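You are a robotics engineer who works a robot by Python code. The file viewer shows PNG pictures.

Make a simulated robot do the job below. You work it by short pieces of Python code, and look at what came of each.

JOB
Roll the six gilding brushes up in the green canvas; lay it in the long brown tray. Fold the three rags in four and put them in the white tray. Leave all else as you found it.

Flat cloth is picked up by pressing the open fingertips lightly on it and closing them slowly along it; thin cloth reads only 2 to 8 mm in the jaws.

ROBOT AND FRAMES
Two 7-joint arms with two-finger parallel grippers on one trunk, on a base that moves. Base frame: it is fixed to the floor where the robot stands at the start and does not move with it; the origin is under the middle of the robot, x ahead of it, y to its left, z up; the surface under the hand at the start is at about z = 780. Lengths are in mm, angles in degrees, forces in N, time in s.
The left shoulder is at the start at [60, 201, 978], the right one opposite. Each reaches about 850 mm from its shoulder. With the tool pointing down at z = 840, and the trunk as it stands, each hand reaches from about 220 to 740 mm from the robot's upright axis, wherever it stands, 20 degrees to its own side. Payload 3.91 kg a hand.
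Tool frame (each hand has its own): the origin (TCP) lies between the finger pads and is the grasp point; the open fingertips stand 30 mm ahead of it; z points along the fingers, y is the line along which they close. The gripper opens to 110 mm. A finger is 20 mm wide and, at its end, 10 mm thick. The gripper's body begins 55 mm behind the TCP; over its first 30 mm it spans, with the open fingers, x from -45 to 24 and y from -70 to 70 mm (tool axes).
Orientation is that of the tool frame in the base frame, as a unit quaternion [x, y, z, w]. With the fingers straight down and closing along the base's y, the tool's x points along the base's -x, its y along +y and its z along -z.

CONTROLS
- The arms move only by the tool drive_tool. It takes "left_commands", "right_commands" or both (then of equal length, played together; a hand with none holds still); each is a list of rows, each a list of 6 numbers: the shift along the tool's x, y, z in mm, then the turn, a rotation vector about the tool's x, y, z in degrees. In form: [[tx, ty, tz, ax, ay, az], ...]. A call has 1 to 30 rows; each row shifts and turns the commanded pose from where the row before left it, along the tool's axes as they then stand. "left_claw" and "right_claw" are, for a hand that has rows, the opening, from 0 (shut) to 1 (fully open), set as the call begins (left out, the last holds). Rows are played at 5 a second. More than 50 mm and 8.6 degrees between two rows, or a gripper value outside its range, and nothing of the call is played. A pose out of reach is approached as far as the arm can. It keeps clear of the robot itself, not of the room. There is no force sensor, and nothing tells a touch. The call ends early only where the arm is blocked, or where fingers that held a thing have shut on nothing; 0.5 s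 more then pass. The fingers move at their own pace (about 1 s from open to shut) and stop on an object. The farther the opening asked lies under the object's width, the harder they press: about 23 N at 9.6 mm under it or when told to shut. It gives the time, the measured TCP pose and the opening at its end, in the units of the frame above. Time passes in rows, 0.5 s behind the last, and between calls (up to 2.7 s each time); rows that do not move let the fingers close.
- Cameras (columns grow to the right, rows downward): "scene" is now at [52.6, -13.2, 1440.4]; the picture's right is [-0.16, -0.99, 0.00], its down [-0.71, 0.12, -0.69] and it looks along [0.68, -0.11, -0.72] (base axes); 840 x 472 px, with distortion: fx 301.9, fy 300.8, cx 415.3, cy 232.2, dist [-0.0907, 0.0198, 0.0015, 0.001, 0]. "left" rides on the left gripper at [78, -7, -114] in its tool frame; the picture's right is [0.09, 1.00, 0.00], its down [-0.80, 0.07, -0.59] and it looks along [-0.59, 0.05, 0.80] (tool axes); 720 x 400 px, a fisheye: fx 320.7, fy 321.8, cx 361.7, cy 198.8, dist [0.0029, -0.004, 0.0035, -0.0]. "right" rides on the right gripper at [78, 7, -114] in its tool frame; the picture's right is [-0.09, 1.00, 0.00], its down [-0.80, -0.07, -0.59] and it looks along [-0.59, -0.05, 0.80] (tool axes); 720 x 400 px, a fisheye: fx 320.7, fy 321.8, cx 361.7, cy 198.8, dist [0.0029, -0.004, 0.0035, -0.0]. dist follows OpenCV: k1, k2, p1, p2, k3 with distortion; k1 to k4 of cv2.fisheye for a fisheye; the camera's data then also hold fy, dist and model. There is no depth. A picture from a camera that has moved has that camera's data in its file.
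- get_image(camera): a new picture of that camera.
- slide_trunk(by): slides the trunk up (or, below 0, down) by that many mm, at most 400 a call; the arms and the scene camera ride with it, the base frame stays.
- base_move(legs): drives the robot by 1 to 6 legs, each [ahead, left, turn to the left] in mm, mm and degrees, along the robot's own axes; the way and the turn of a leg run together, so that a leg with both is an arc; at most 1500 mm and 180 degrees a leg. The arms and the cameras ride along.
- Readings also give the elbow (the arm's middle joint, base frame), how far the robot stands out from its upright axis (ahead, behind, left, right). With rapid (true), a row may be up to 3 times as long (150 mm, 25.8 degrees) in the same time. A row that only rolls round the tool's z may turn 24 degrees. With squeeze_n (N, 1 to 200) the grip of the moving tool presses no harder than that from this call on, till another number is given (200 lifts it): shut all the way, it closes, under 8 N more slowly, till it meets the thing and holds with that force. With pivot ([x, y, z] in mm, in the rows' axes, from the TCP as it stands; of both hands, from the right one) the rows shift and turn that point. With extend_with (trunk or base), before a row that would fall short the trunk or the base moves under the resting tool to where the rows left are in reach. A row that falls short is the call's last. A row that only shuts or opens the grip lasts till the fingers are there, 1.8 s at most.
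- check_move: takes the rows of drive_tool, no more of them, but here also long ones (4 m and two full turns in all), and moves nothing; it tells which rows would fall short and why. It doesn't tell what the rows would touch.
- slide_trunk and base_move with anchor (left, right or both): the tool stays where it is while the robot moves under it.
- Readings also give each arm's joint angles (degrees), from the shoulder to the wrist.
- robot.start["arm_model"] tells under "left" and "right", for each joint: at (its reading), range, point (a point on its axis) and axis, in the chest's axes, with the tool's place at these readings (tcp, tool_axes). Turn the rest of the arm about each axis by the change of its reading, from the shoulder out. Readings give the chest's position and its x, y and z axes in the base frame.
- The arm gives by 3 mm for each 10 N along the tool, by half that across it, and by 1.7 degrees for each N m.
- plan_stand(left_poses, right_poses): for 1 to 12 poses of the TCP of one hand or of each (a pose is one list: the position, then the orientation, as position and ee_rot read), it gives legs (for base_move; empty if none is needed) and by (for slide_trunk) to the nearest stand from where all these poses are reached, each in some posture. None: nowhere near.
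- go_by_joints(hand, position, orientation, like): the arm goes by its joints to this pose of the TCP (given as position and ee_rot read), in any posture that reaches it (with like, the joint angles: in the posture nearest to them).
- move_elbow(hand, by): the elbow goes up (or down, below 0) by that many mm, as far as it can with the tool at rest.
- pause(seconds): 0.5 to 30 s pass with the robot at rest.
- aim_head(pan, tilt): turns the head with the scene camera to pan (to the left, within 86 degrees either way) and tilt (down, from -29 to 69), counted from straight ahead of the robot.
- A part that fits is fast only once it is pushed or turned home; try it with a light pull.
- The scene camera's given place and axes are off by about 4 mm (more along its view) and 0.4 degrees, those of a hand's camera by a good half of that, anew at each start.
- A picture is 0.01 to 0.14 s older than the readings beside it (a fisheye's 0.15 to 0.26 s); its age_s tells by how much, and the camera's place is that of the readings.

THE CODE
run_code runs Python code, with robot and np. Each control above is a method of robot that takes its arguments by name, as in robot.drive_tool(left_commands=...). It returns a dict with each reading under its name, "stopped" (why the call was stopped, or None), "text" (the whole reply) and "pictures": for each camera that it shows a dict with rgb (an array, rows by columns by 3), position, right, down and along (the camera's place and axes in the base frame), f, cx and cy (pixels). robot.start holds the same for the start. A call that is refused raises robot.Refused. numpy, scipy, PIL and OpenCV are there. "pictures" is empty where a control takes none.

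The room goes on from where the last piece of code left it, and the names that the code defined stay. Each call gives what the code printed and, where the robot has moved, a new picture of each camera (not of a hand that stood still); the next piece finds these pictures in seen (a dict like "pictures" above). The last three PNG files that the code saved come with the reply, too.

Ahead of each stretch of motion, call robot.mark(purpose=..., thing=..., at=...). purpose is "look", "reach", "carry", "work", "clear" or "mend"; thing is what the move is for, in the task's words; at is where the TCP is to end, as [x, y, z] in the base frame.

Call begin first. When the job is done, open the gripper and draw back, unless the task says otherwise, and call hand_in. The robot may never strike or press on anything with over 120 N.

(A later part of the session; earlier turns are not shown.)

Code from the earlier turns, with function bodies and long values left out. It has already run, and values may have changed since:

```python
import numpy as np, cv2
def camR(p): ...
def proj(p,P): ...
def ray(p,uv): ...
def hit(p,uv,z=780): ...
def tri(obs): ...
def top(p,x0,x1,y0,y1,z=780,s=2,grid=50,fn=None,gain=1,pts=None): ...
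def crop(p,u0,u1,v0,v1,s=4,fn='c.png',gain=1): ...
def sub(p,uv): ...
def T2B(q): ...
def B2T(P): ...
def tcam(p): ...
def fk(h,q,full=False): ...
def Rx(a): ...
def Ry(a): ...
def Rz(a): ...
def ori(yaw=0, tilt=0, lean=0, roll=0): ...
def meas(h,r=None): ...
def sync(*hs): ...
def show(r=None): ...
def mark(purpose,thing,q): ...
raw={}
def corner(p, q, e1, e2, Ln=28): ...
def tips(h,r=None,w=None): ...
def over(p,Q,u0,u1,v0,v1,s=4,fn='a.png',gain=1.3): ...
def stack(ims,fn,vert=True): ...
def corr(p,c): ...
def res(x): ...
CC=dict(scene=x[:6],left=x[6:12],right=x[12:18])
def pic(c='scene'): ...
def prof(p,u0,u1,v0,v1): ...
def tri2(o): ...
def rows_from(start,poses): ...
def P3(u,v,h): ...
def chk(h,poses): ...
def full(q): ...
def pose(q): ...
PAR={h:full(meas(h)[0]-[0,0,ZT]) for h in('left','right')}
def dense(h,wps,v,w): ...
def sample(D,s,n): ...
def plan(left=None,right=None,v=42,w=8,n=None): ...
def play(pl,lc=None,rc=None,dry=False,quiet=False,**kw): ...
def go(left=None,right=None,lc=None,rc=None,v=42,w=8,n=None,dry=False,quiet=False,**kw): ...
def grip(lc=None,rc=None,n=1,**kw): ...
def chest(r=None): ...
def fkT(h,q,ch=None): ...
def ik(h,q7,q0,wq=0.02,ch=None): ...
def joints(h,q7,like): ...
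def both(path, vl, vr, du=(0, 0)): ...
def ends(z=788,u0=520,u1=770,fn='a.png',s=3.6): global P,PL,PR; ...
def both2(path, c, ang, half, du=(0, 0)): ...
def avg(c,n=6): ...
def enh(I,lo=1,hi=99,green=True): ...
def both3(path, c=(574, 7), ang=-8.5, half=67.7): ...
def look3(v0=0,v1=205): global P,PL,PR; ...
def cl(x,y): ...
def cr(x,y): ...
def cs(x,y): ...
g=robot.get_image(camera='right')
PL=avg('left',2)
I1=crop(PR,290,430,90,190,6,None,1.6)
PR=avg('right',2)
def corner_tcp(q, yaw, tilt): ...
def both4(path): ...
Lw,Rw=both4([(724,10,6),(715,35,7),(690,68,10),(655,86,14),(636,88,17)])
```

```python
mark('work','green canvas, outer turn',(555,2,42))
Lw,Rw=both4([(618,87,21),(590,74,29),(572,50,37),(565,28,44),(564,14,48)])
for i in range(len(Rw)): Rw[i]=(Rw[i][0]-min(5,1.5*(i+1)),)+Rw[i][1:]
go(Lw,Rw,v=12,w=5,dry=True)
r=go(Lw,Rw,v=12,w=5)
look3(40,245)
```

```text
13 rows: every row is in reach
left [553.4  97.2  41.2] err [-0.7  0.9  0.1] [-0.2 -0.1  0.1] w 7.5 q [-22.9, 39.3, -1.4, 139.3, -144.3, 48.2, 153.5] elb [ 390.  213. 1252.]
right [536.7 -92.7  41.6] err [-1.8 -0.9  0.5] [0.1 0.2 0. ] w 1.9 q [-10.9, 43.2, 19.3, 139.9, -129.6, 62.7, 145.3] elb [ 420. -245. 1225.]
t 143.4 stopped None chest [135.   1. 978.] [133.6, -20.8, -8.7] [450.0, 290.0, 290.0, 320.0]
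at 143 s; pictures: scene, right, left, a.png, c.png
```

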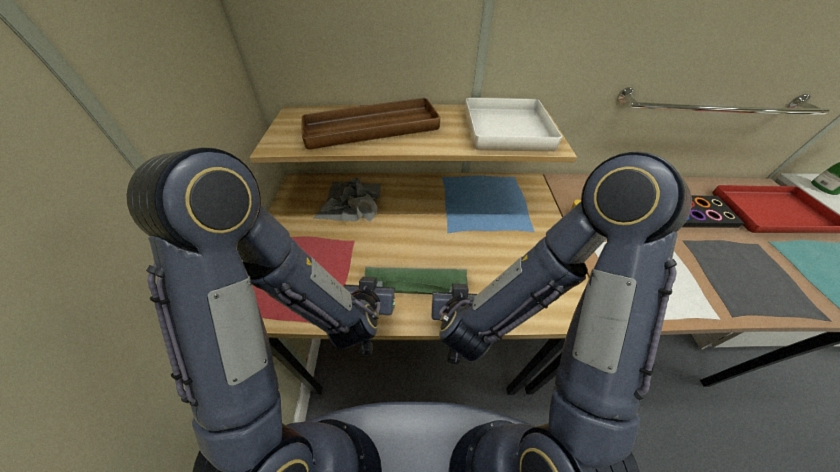

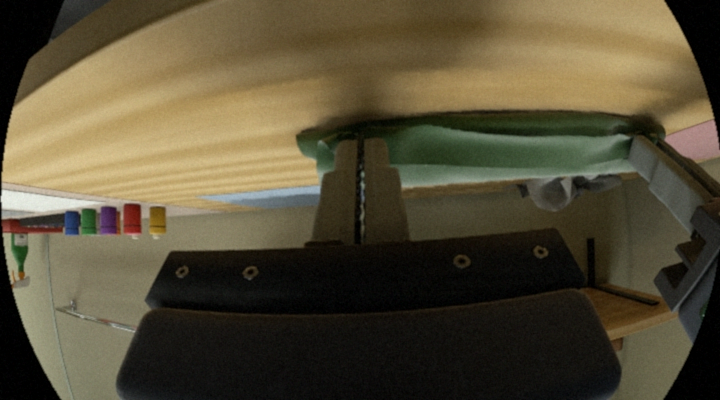

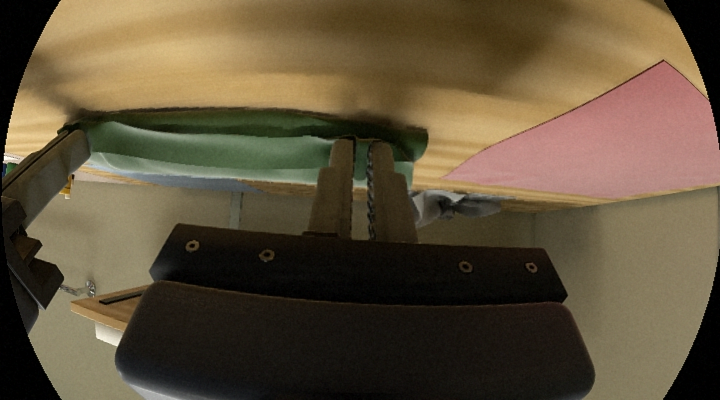

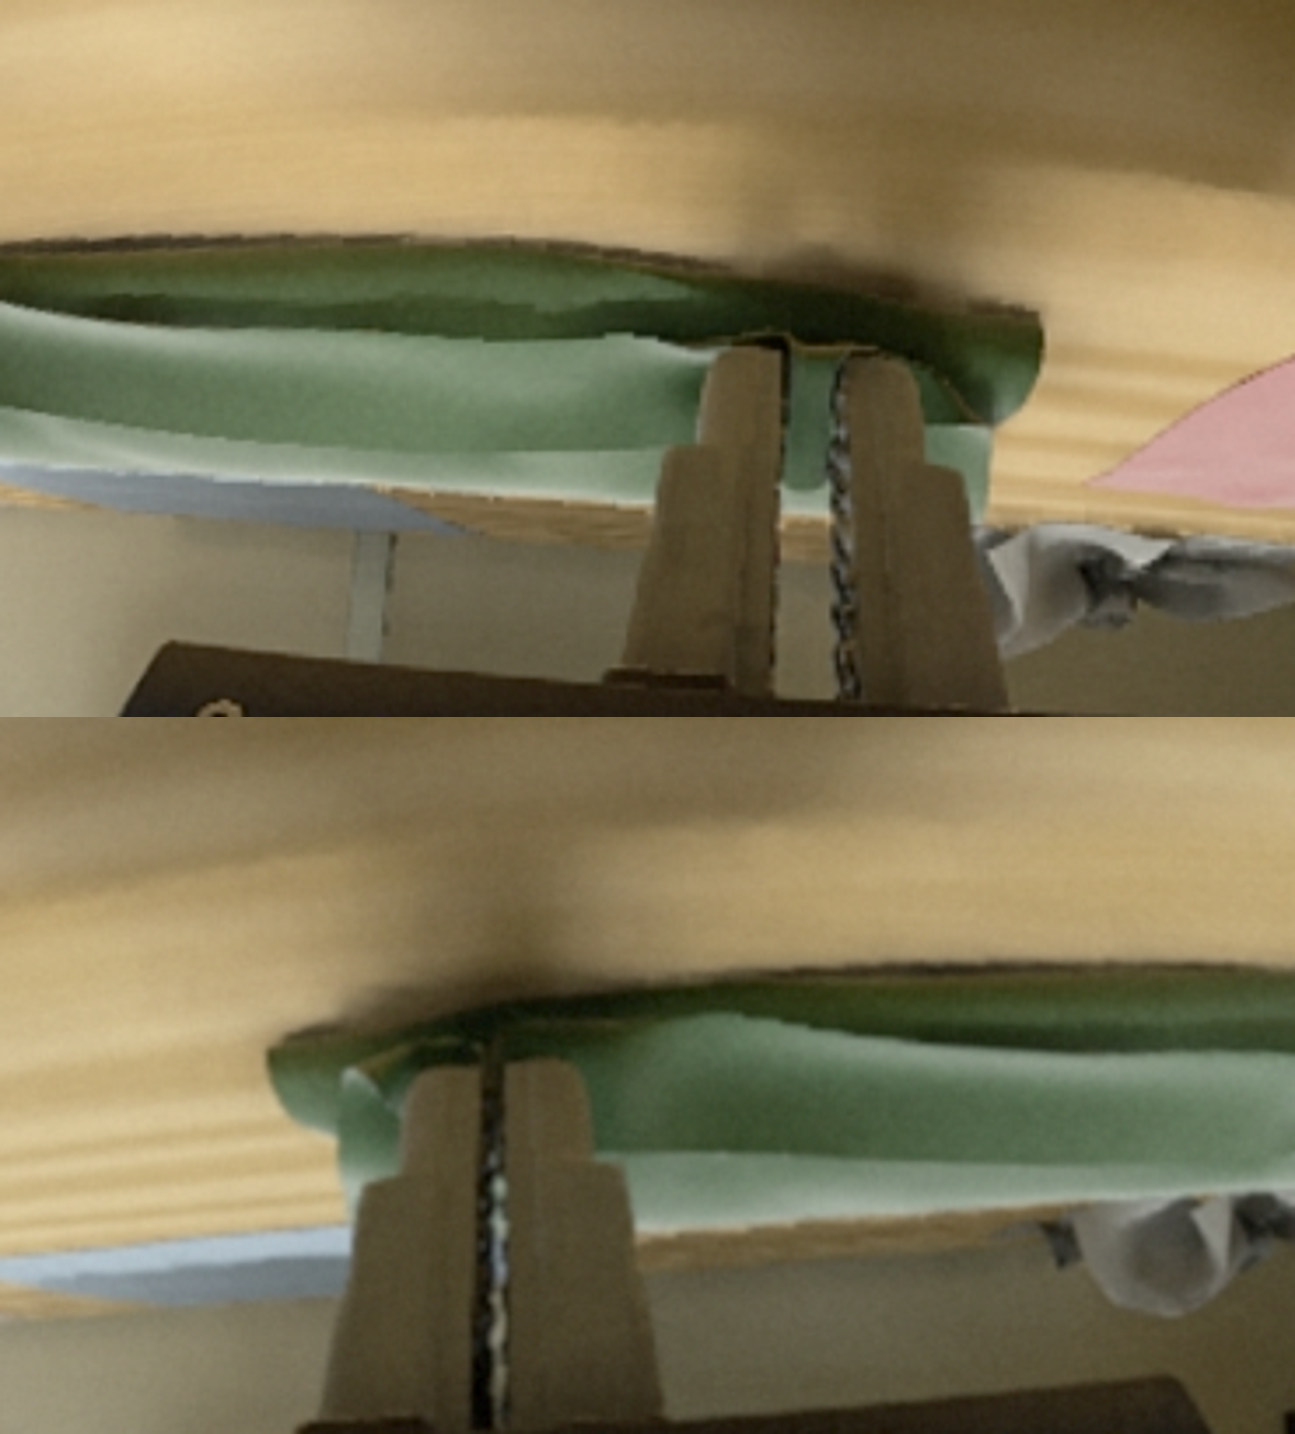

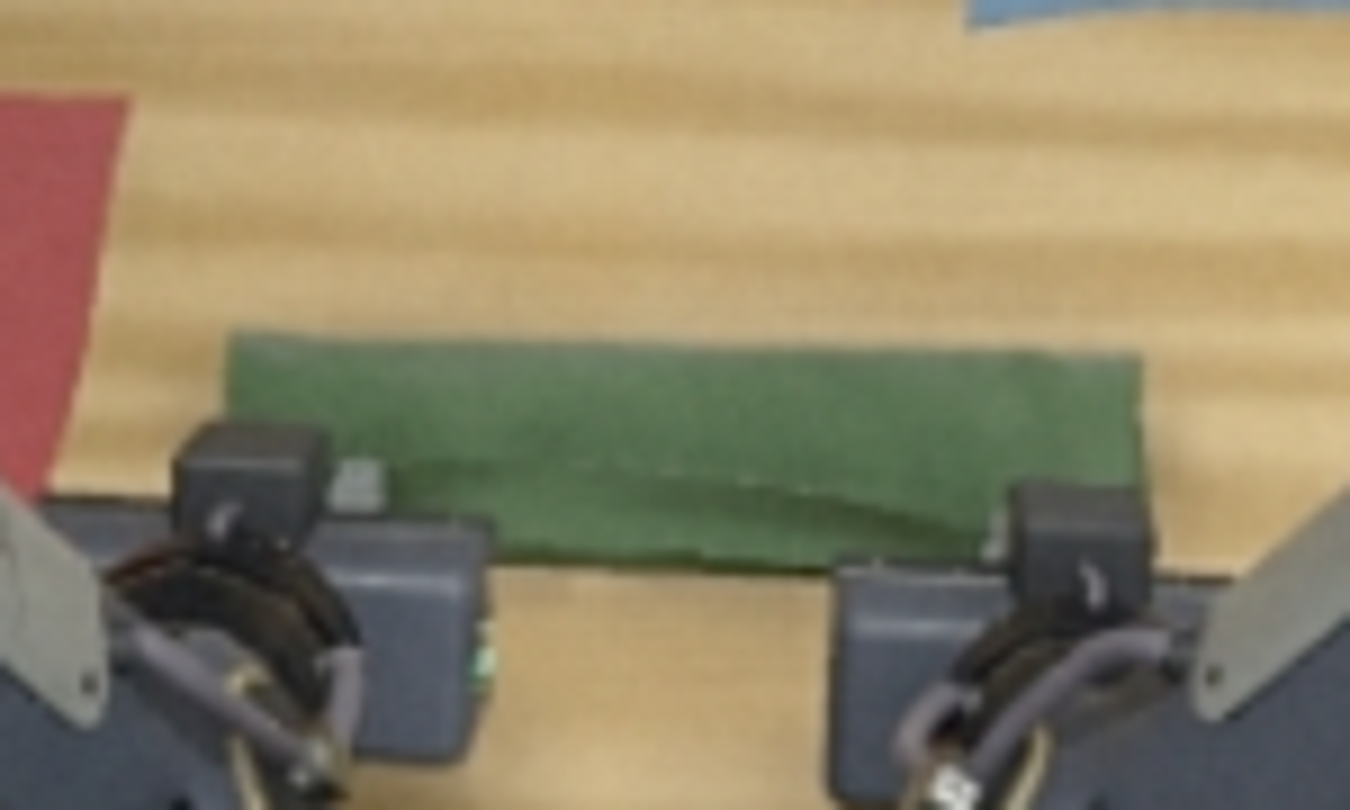

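```python
Lw,Rw=both4([(558,30,53),(559,50,62)])
for i in range(len(Rw)): Rw[i]=(Rw[i][0]-5,)+Rw[i][1:]
go(Lw,Rw,v=10,w=5,dry=True)
mark('work','green canvas, outer edge',(535,2,72))
r=go(Lw,Rw,v=10,w=5)
look3(40,245)
```

```text
5 rows: every row is in reach
left [542.7  98.3  72.2] err [-0.3  1.3 -0.2] [-0.2 -0.   0.2] w 7.5 q [-17.8, 42.3, 6.9, 145.9, -150.0, 71.9, 157.5] elb [ 410.  222. 1236.]
right [525.4 -92.4  72.3] err [-2.1 -1.3 -0.1] [ 0.1 -0.1 -0.1] w 1.9 q [-16.5, 47.2, 18.5, 145.6, -135.5, 82.5, 155.9] elb [ 431. -214. 1217.]
t 144.9 stopped None chest [135.   1. 977.] [133.6, -20.8, -8.7] [440.0, 290.0, 300.0, 290.0]
at 145 s; pictures: scene, right, left, a.png, c.png
```

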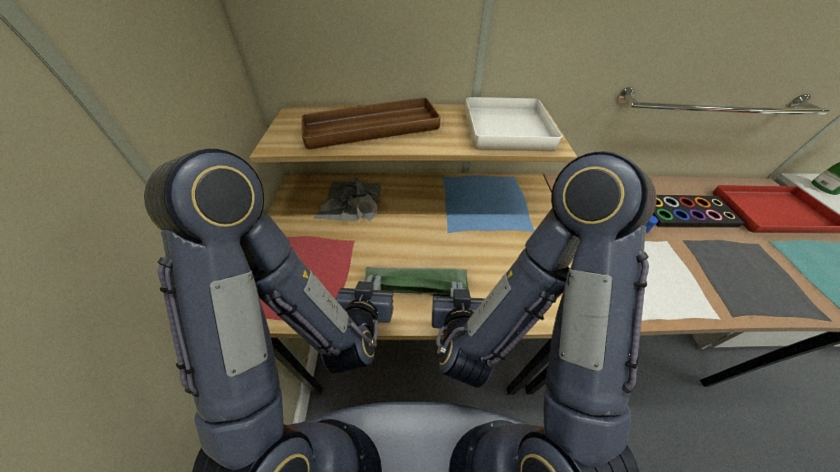

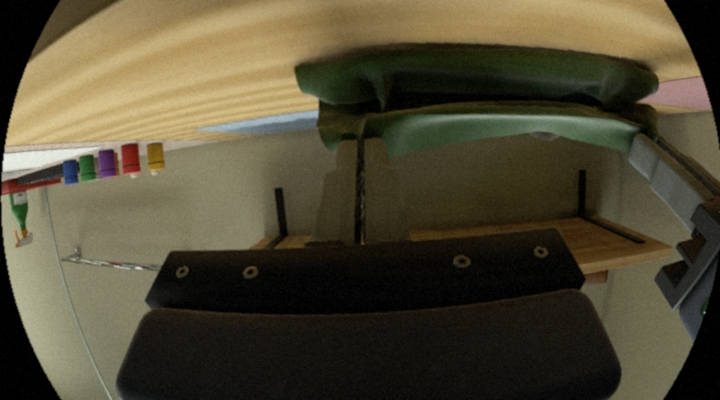

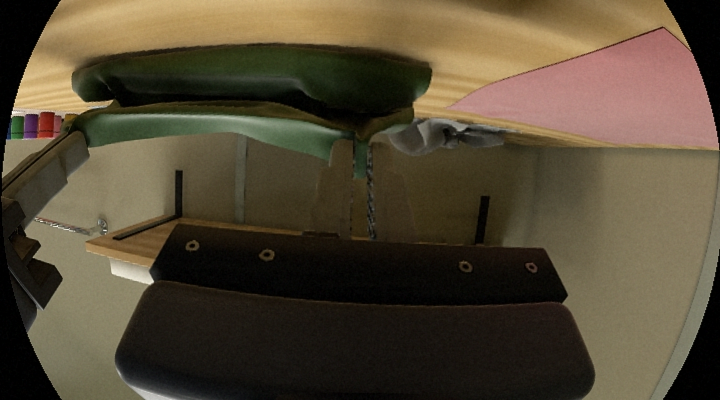

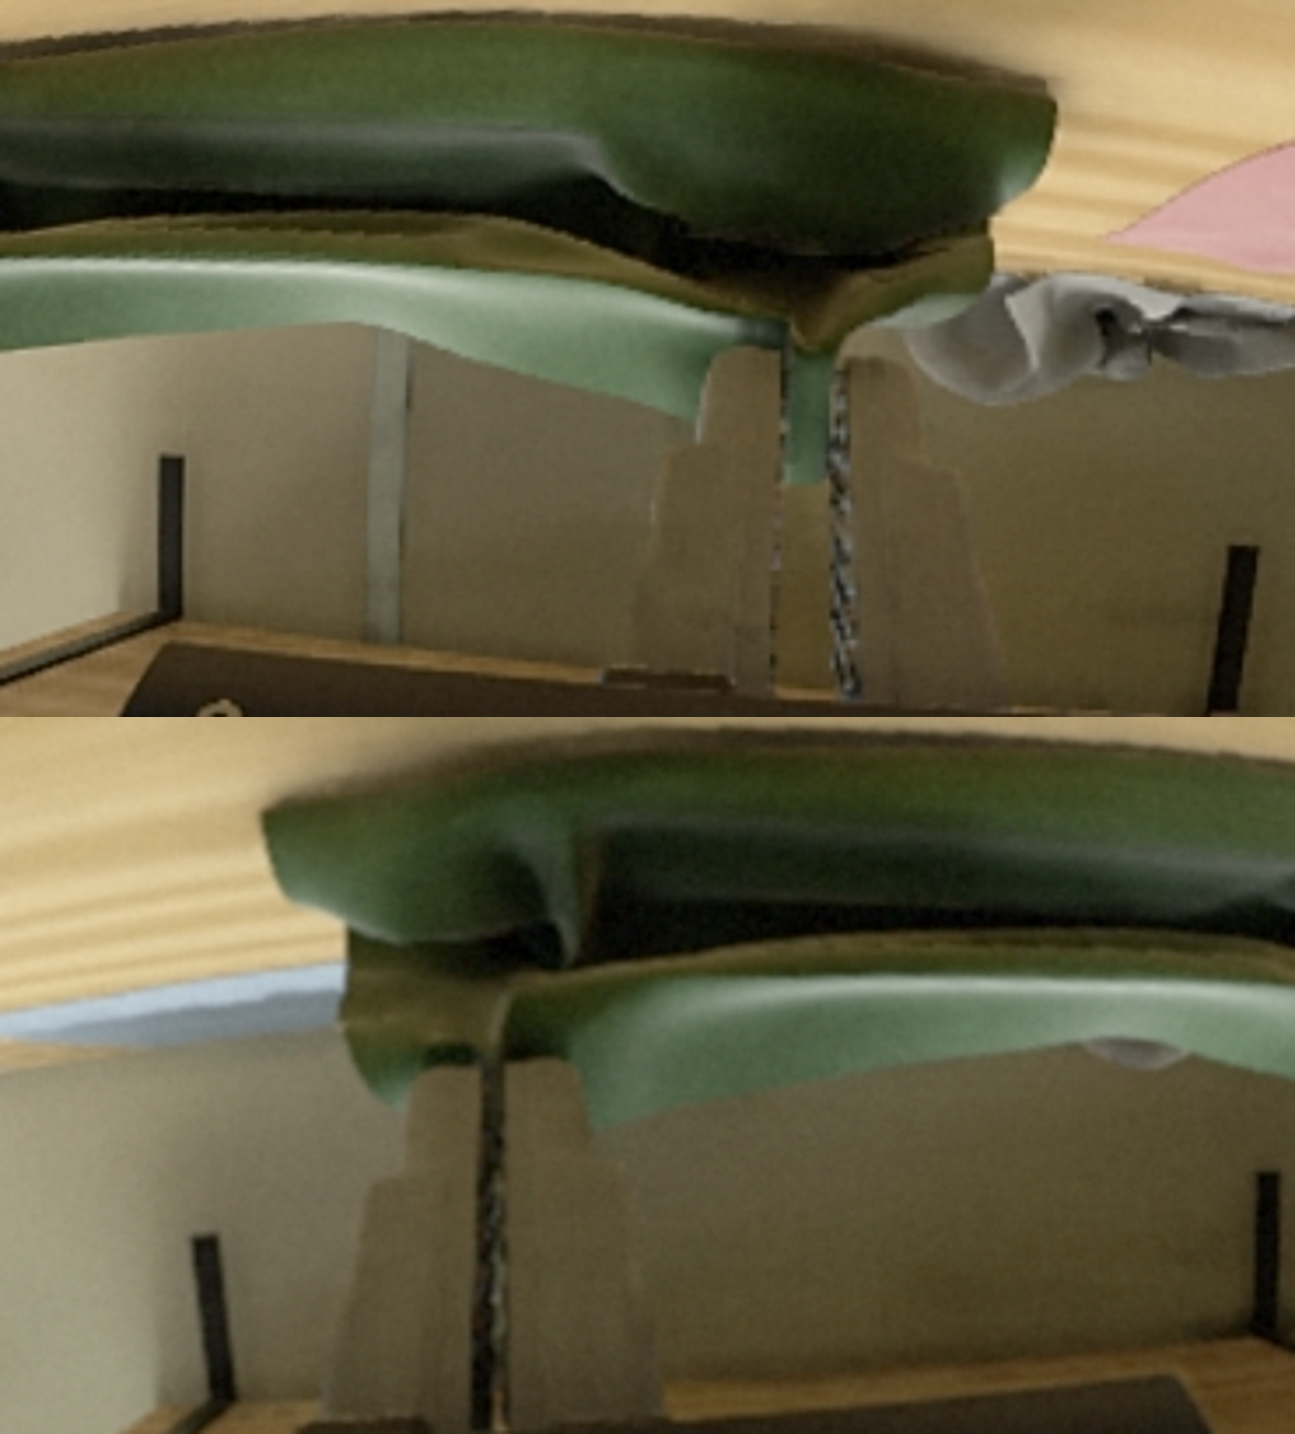

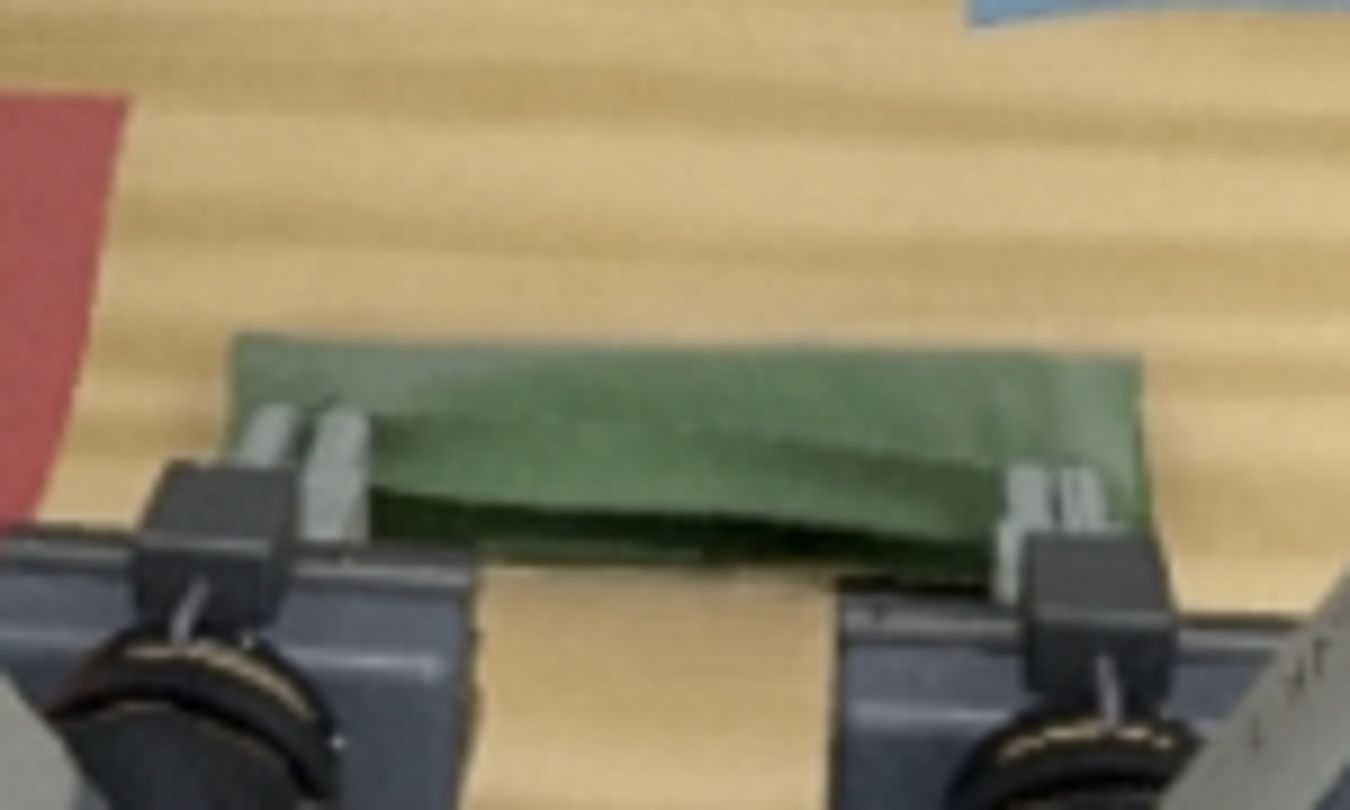

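```python
mark('clear','green canvas',(560,0,120))
a_=PAR['left'].copy();b_=PAR['right'].copy()
r=go([(a_[0]-4,a_[1]+6,a_[2]+3,-4,62)],[(b_[0]-3,b_[1]-6,b_[2]+3,-3.5,62)],lc=30,rc=30,n=3,quiet=True)
PL=pic('left');I1=crop(PL,60,460,20,200,3.5,None,1.3)
Lw=[(545,108,100,-8,45),(575,115,125,-20,12)];Rw=[(535,-105,100,-3,45),(560,-150,125,0,12)]
go(Lw,Rw,dry=True)
r=go(Lw,Rw)
look3(0,205);I1.save('b.png')
```

```text
8 rows: every row is in reach
left [574.4 116.  124.9] err [-0.6  1.  -0.1] [ 0.1  0.  -0.2] w 30.4 q [-8.3, 23.1, 12.0, 110.9, -33.6, 45.6, 20.7] elb [ 325.  290. 1276.]
right [ 557.7 -151.3  125.5] err [-2.3 -1.3  0.5] [ 0.2 -0.1  0.3] w 29.9 q [6.8, 20.4, 27.0, 115.3, -43.5, 49.2, 45.7] elb [ 309. -323. 1270.]
t 148.7 stopped None chest [135.   1. 977.] [133.6, -20.8, -8.7] [480.0, 290.0, 360.0, 400.0]
at 149 s; pictures: scene, right, left, a.png, c.png, b.png
```

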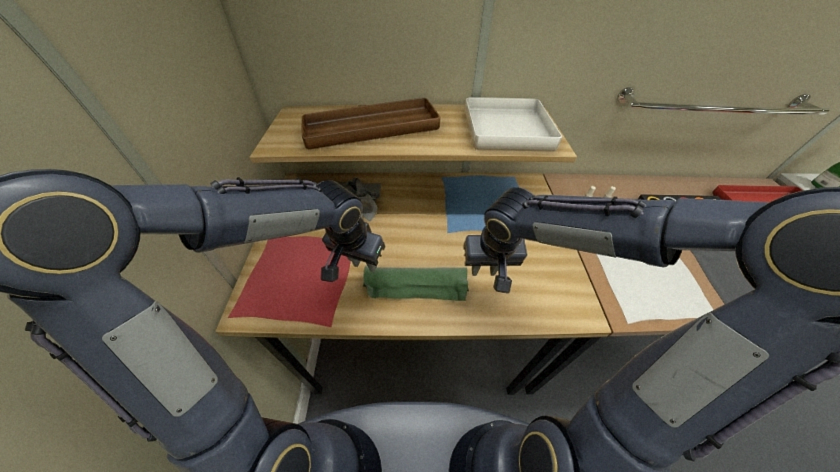

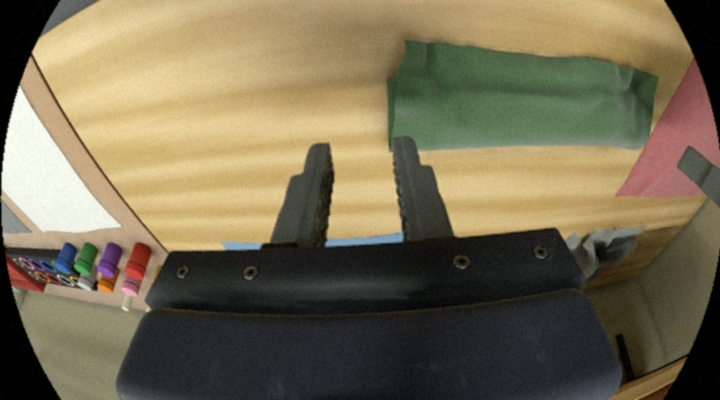

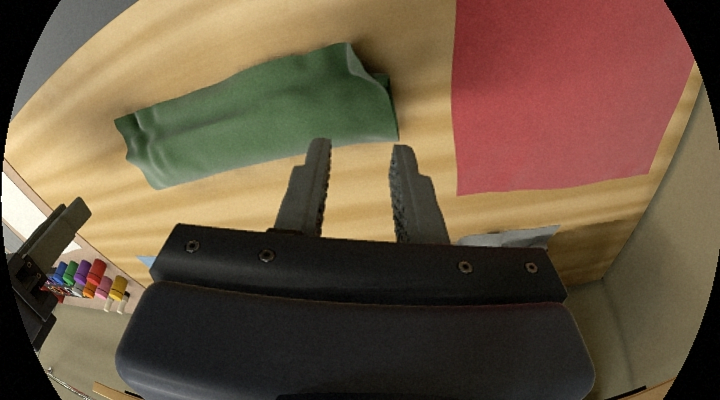

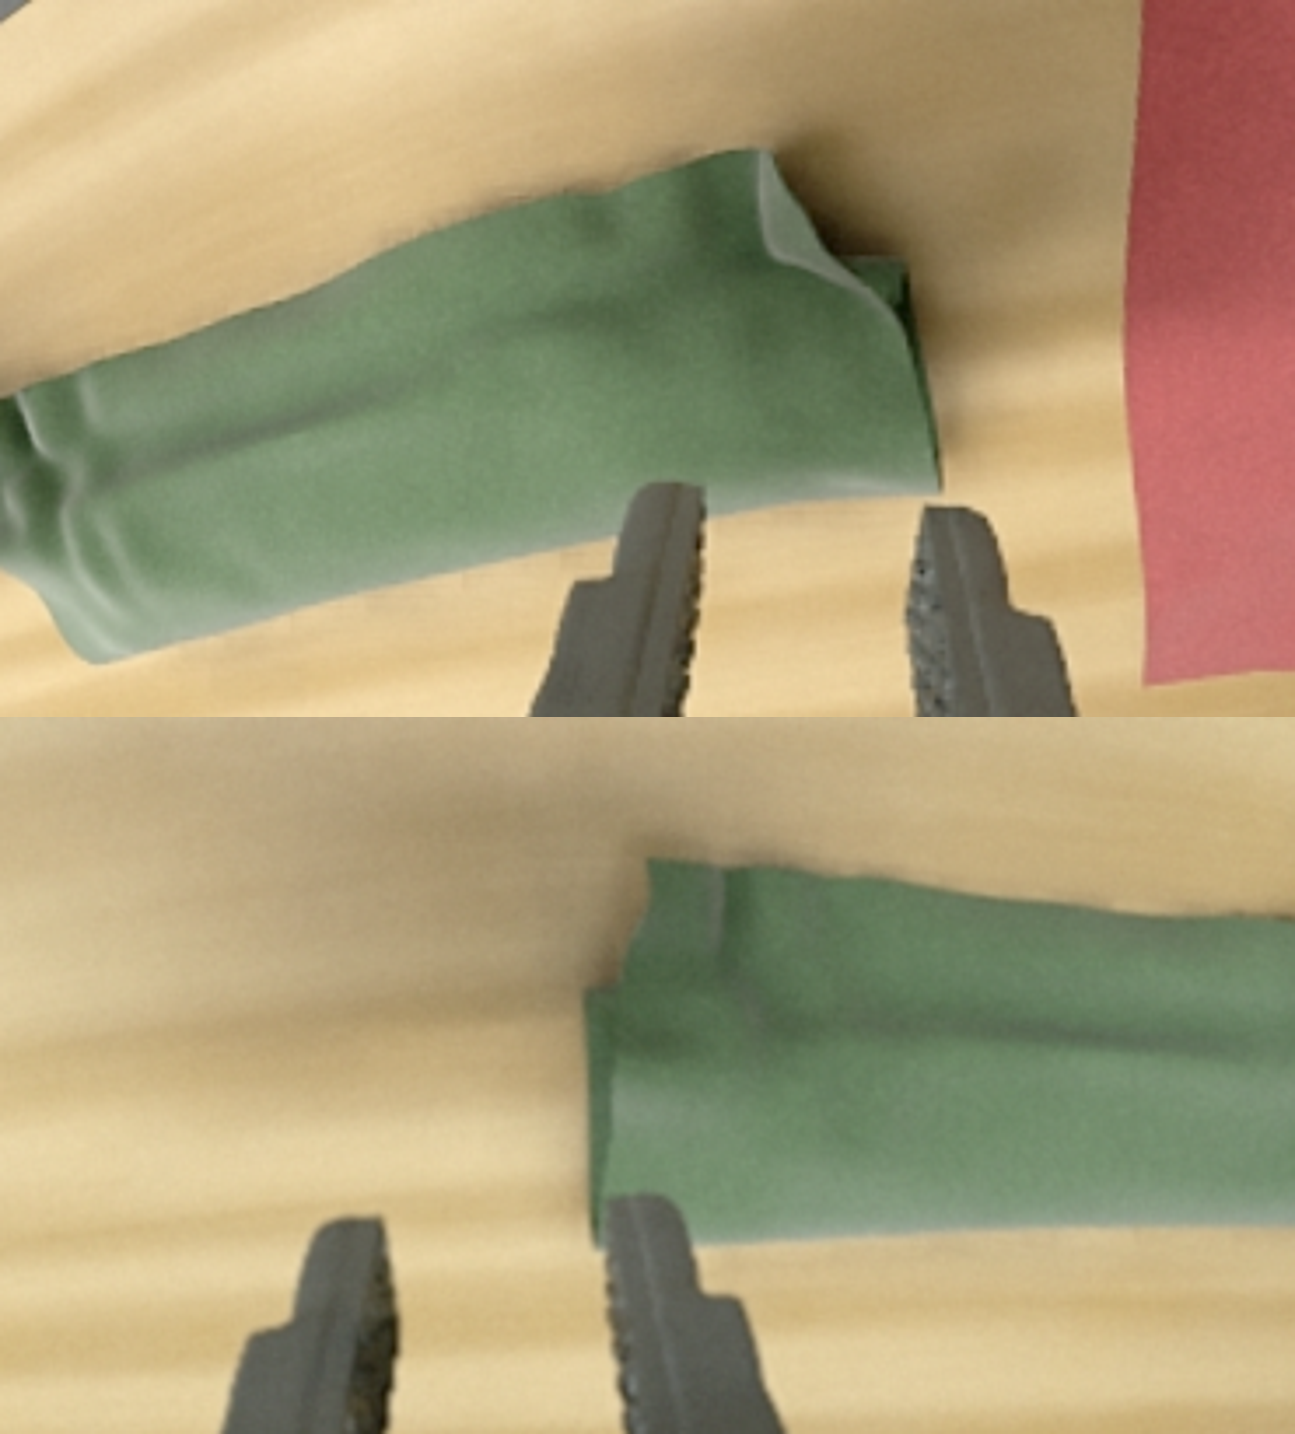

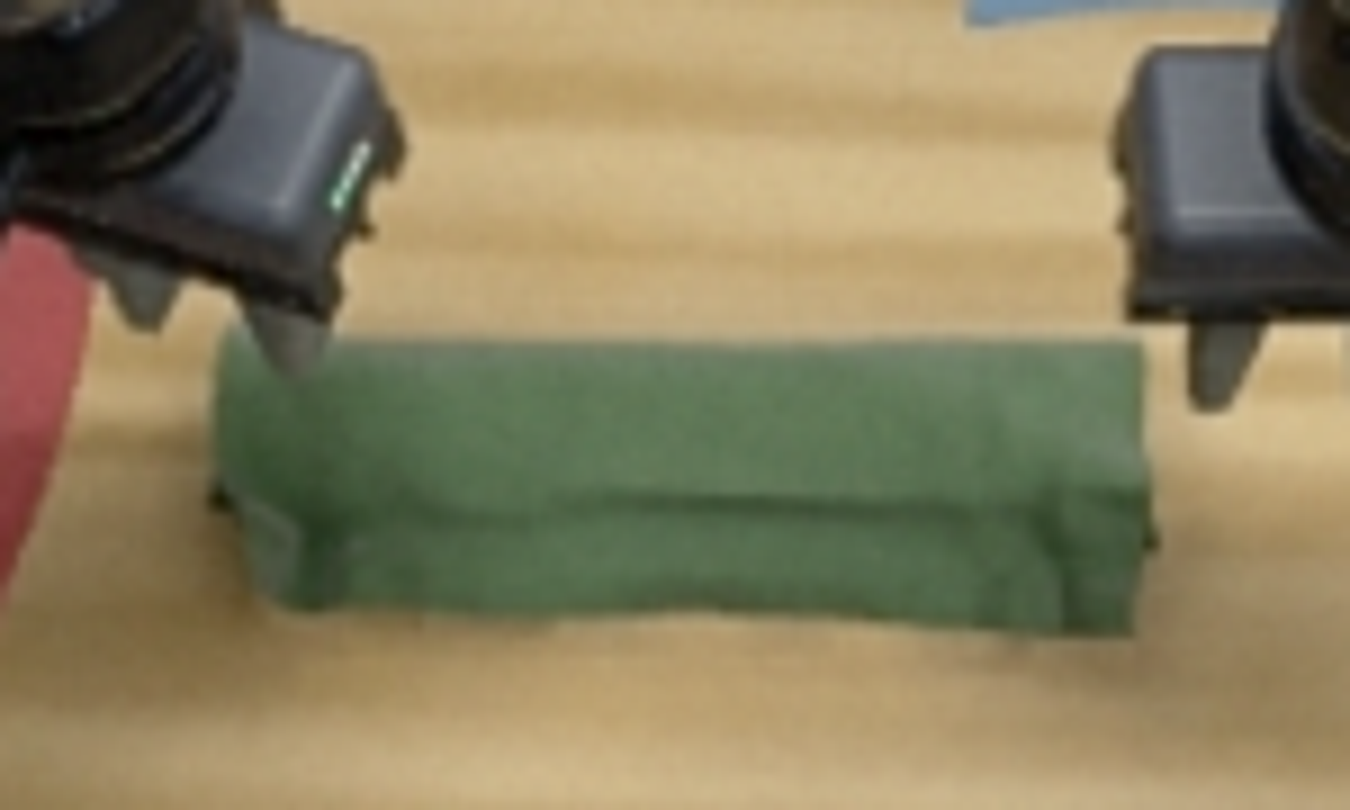

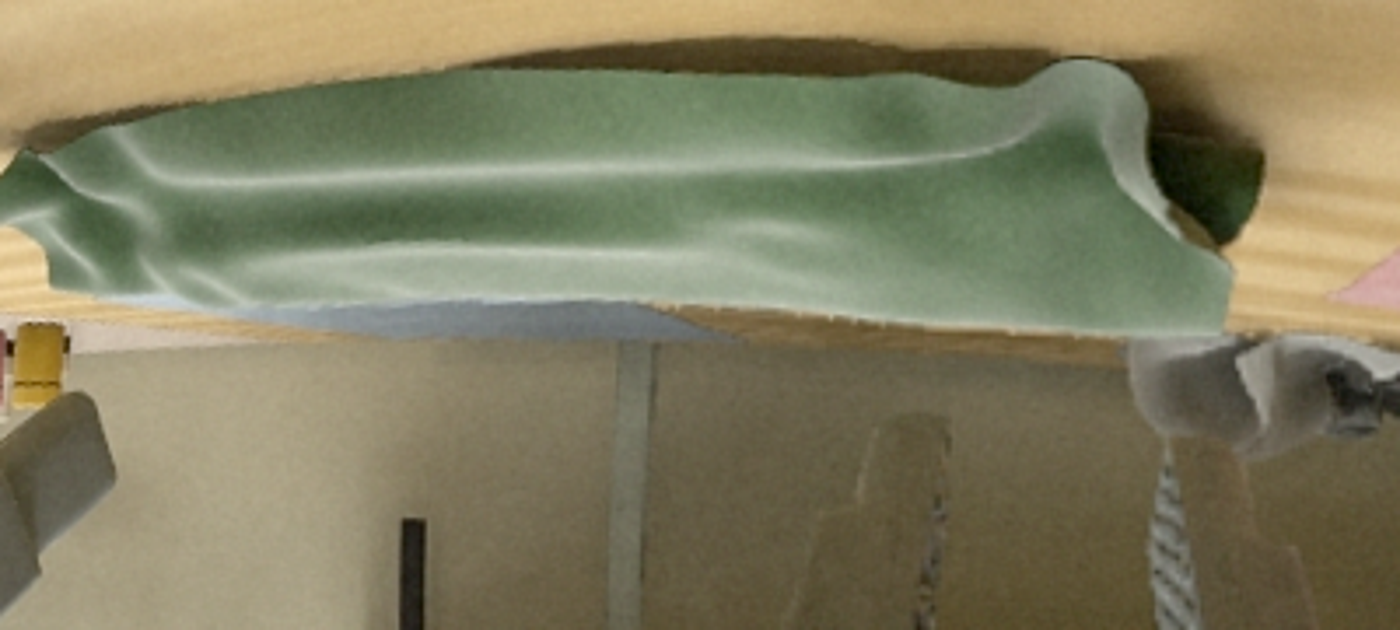

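```python
P=avg('scene',6);a=corr(raw['s0'],CC['scene']);b=corr(raw['s1'],CC['scene'])
crop(P,285,575,88,158,6.5,'a.png',1.3)
crop(a,300,550,84,144,7,'b.png',1.3)
stack([top(PL,510,660,-160,160,z=790,s=4.5,grid=20),top(PR,510,660,-160,160,z=790,s=4.5,grid=20)],'c.png')
```

```text
at 149 s; pictures: a.png, b.png, c.png
```

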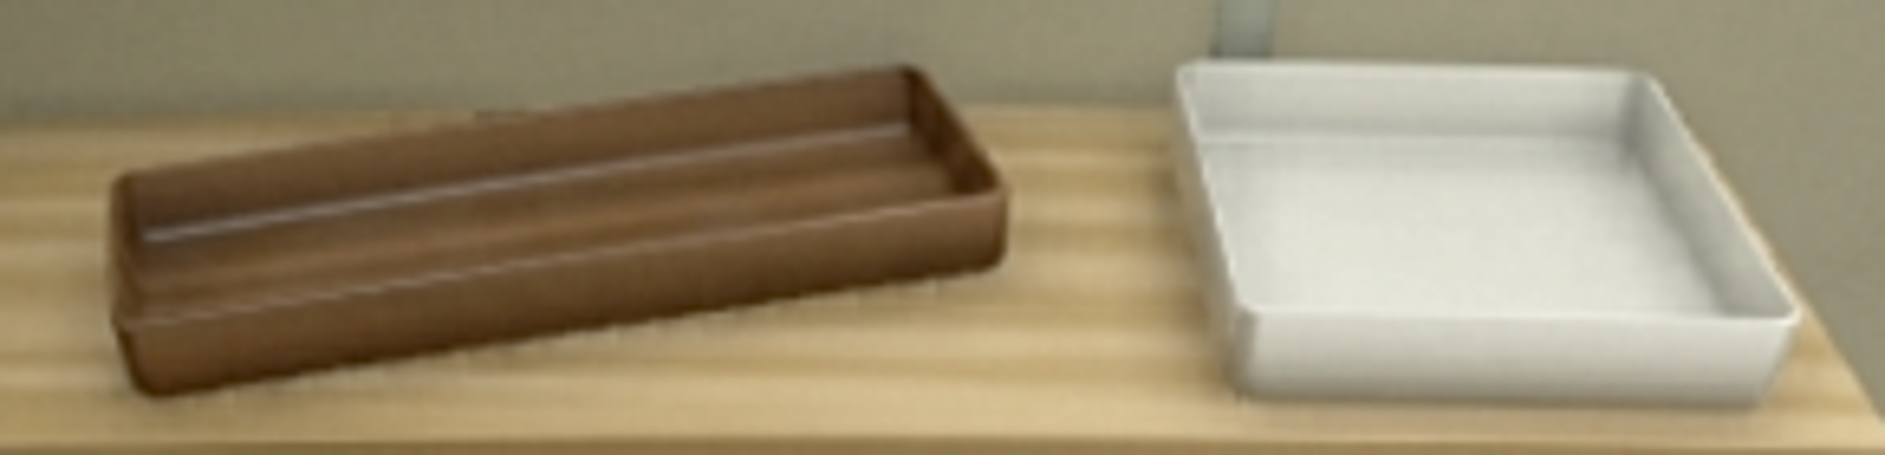

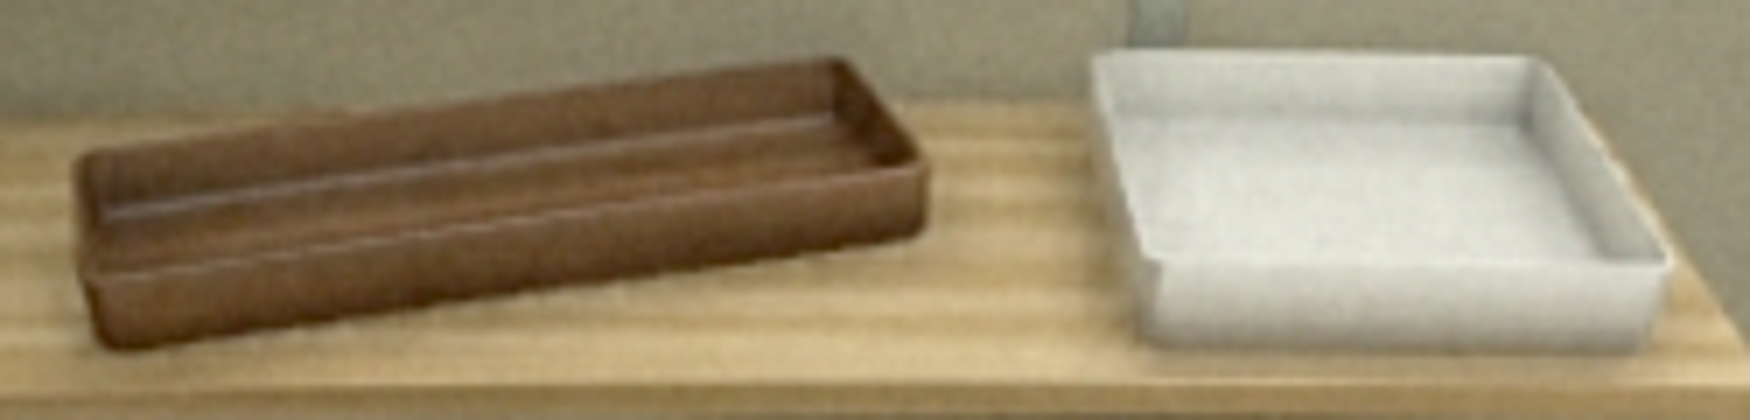

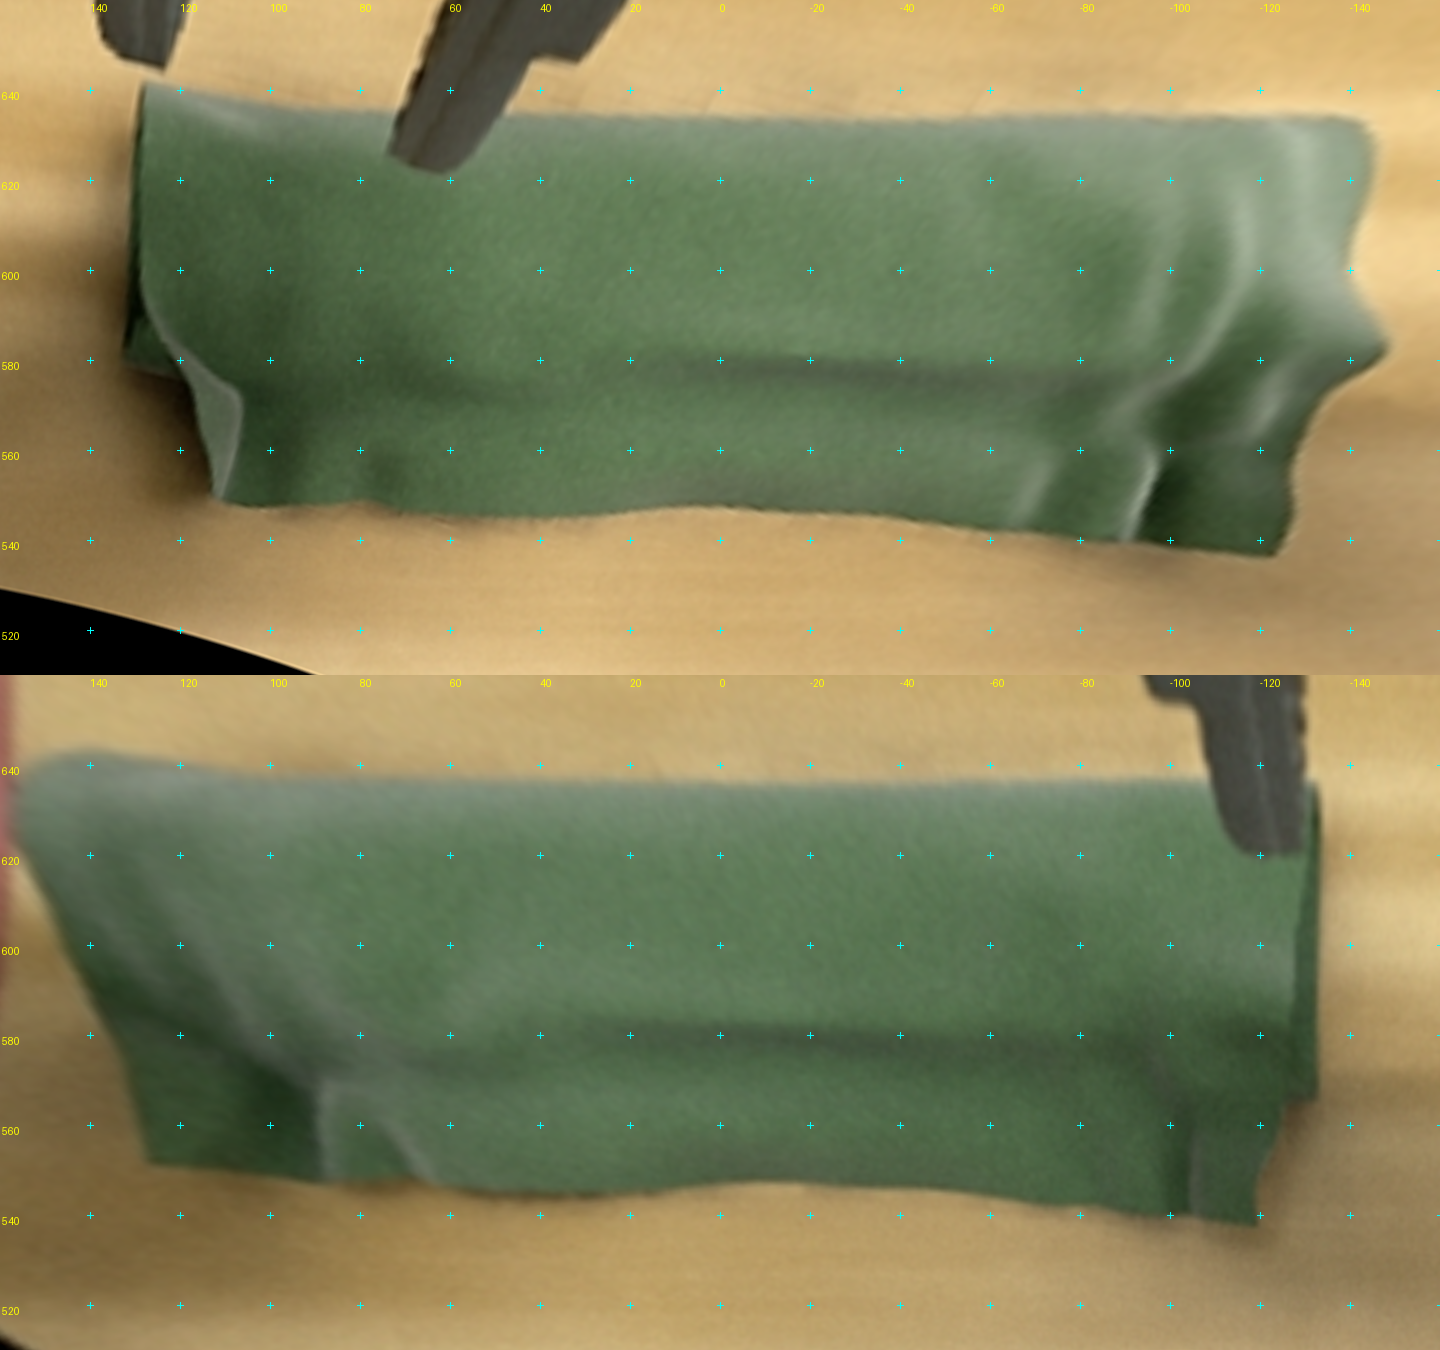

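```python
P=avg('scene',4)
crop(P,0,840,0,472,2,'s.png',1.0)
```

```text
at 149 s; pictures: s.png
```

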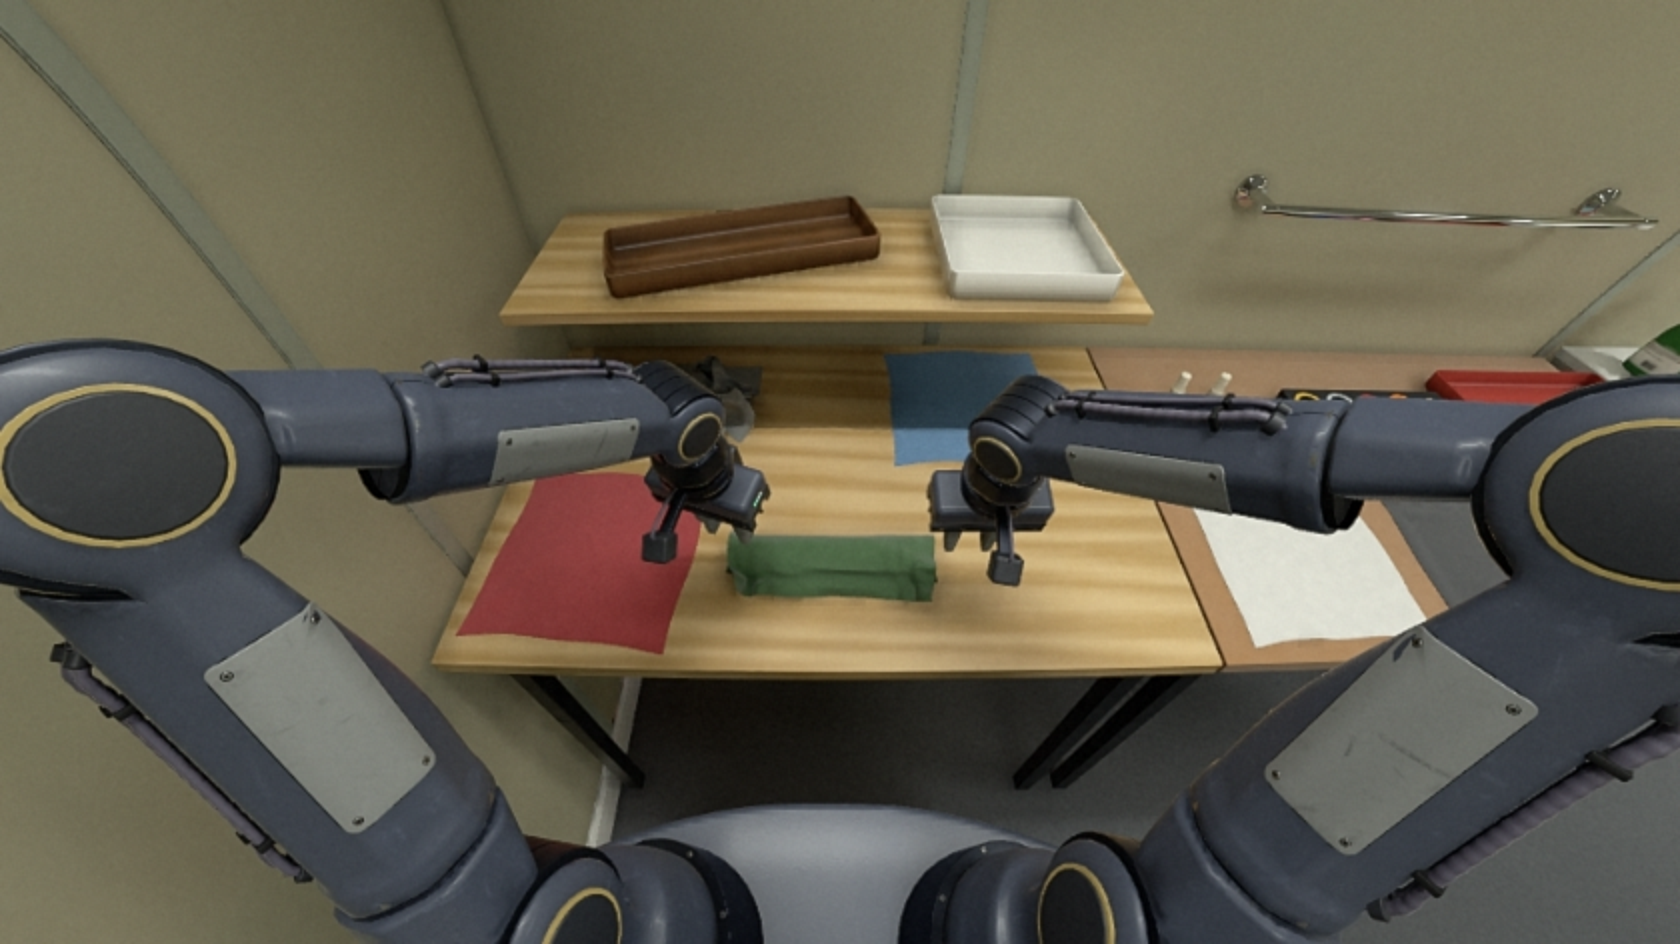

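```python
a=corr(raw['s0'],CC['scene'])
fP=lambda x,y:(285+x/6.5-0.5+0.5/6.5,88+y/6.5-0.5+0.5/6.5)
fa=lambda x,y:(300+x/7-0.5+0.5/7,84+y/7-0.5+0.5/7)
pp=dict(bFL=((118,178),(78,157)),bFR=((915,66),(840,57)),bNR=((1005,190),(928,168)),bNL=((115,320),(82,278)),bbNL=((150,395),(110,350)),bbNR=((1003,262),(922,235)),
 wFL=((1180,65),(1095,52)),wFR=((1650,72),(1540,58)),wNR=((1798,317),(1670,265)),wNL=((1245,308),(1152,260)),wbNL=((1245,398),(1152,345)),wbNR=((1755,403),(1645,350)))
for k,(x,y) in pp.items():
    X,e=tri([(P,fP(*x)),(a,fa(*y))]);print(k,X.round(),e, hit(P,[fP(*x)],1026.5 if k[1]=='b' else 1066).round())
print(P['position'],a['position'])
PL=avg('left',3);PR=avg('right',3)
stack([crop(PL,0,720,0,400,2,None,1.3),crop(PR,0,720,0,400,2,None,1.3)],'h.png')
crop(P,285,585,88,168,6,'c.png',1.6)
```

```text
bFL [ 940.  303. 1058.] [array([-0.1, -0.1]), array([0.1, 0.1])] [[ 923.  296. 1066.]]
bFR [1024.  -27. 1063.] [array([-0.1,  0. ]), array([ 0.1, -0. ])] [[1018.  -27. 1066.]]
bNR [ 952.  -64. 1042.] [array([ 0.1, -0. ]), array([-0.1,  0. ])] [[ 906.  -60. 1066.]]
bNL [ 832.  275. 1055.] [array([0., 0.]), array([-0., -0.])] [[ 813.  267. 1066.]]
bbNL [ 826.  268. 1026.] [array([-0.3, -0.1]), array([0.2, 0.1])] [[ 825.  267. 1026.]]
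bbNR [ 920.  -61. 1027.] [array([-0.3,  0.1]), array([ 0.2, -0.1])] [[ 920.  -62. 1026.]]
wFL [1009. -140. 1072.] [array([ 0.1, -0. ]), array([-0.1,  0. ])] [[1022. -142. 1066.]]
wFR [1002. -340. 1076.] [array([-0.2,  0.2]), array([ 0.2, -0.2])] [[1026. -351. 1066.]]
wNR [ 818. -346. 1067.] [array([-0.2,  0.1]), array([ 0.2, -0.1])] [[ 820. -347. 1066.]]
wNL [ 831. -145. 1059.] [array([ 0.1, -0. ]), array([-0.1,  0. ])] [[ 818. -142. 1066.]]
wbNL [ 810. -145. 1034.] [array([ 0., -0.]), array([-0.,  0.])] [[ 821. -148. 1026.]]
wbNR [ 835. -352. 1020.] [array([ 0.4, -0.3]), array([-0.4,  0.2])] [[ 824. -345. 1026.]]
[ 1.83982399e+02 -3.75456632e-01  1.43716702e+03] [  52.74914886   -5.99109722 1439.62801595]
at 149 s; pictures: h.png, c.png
```

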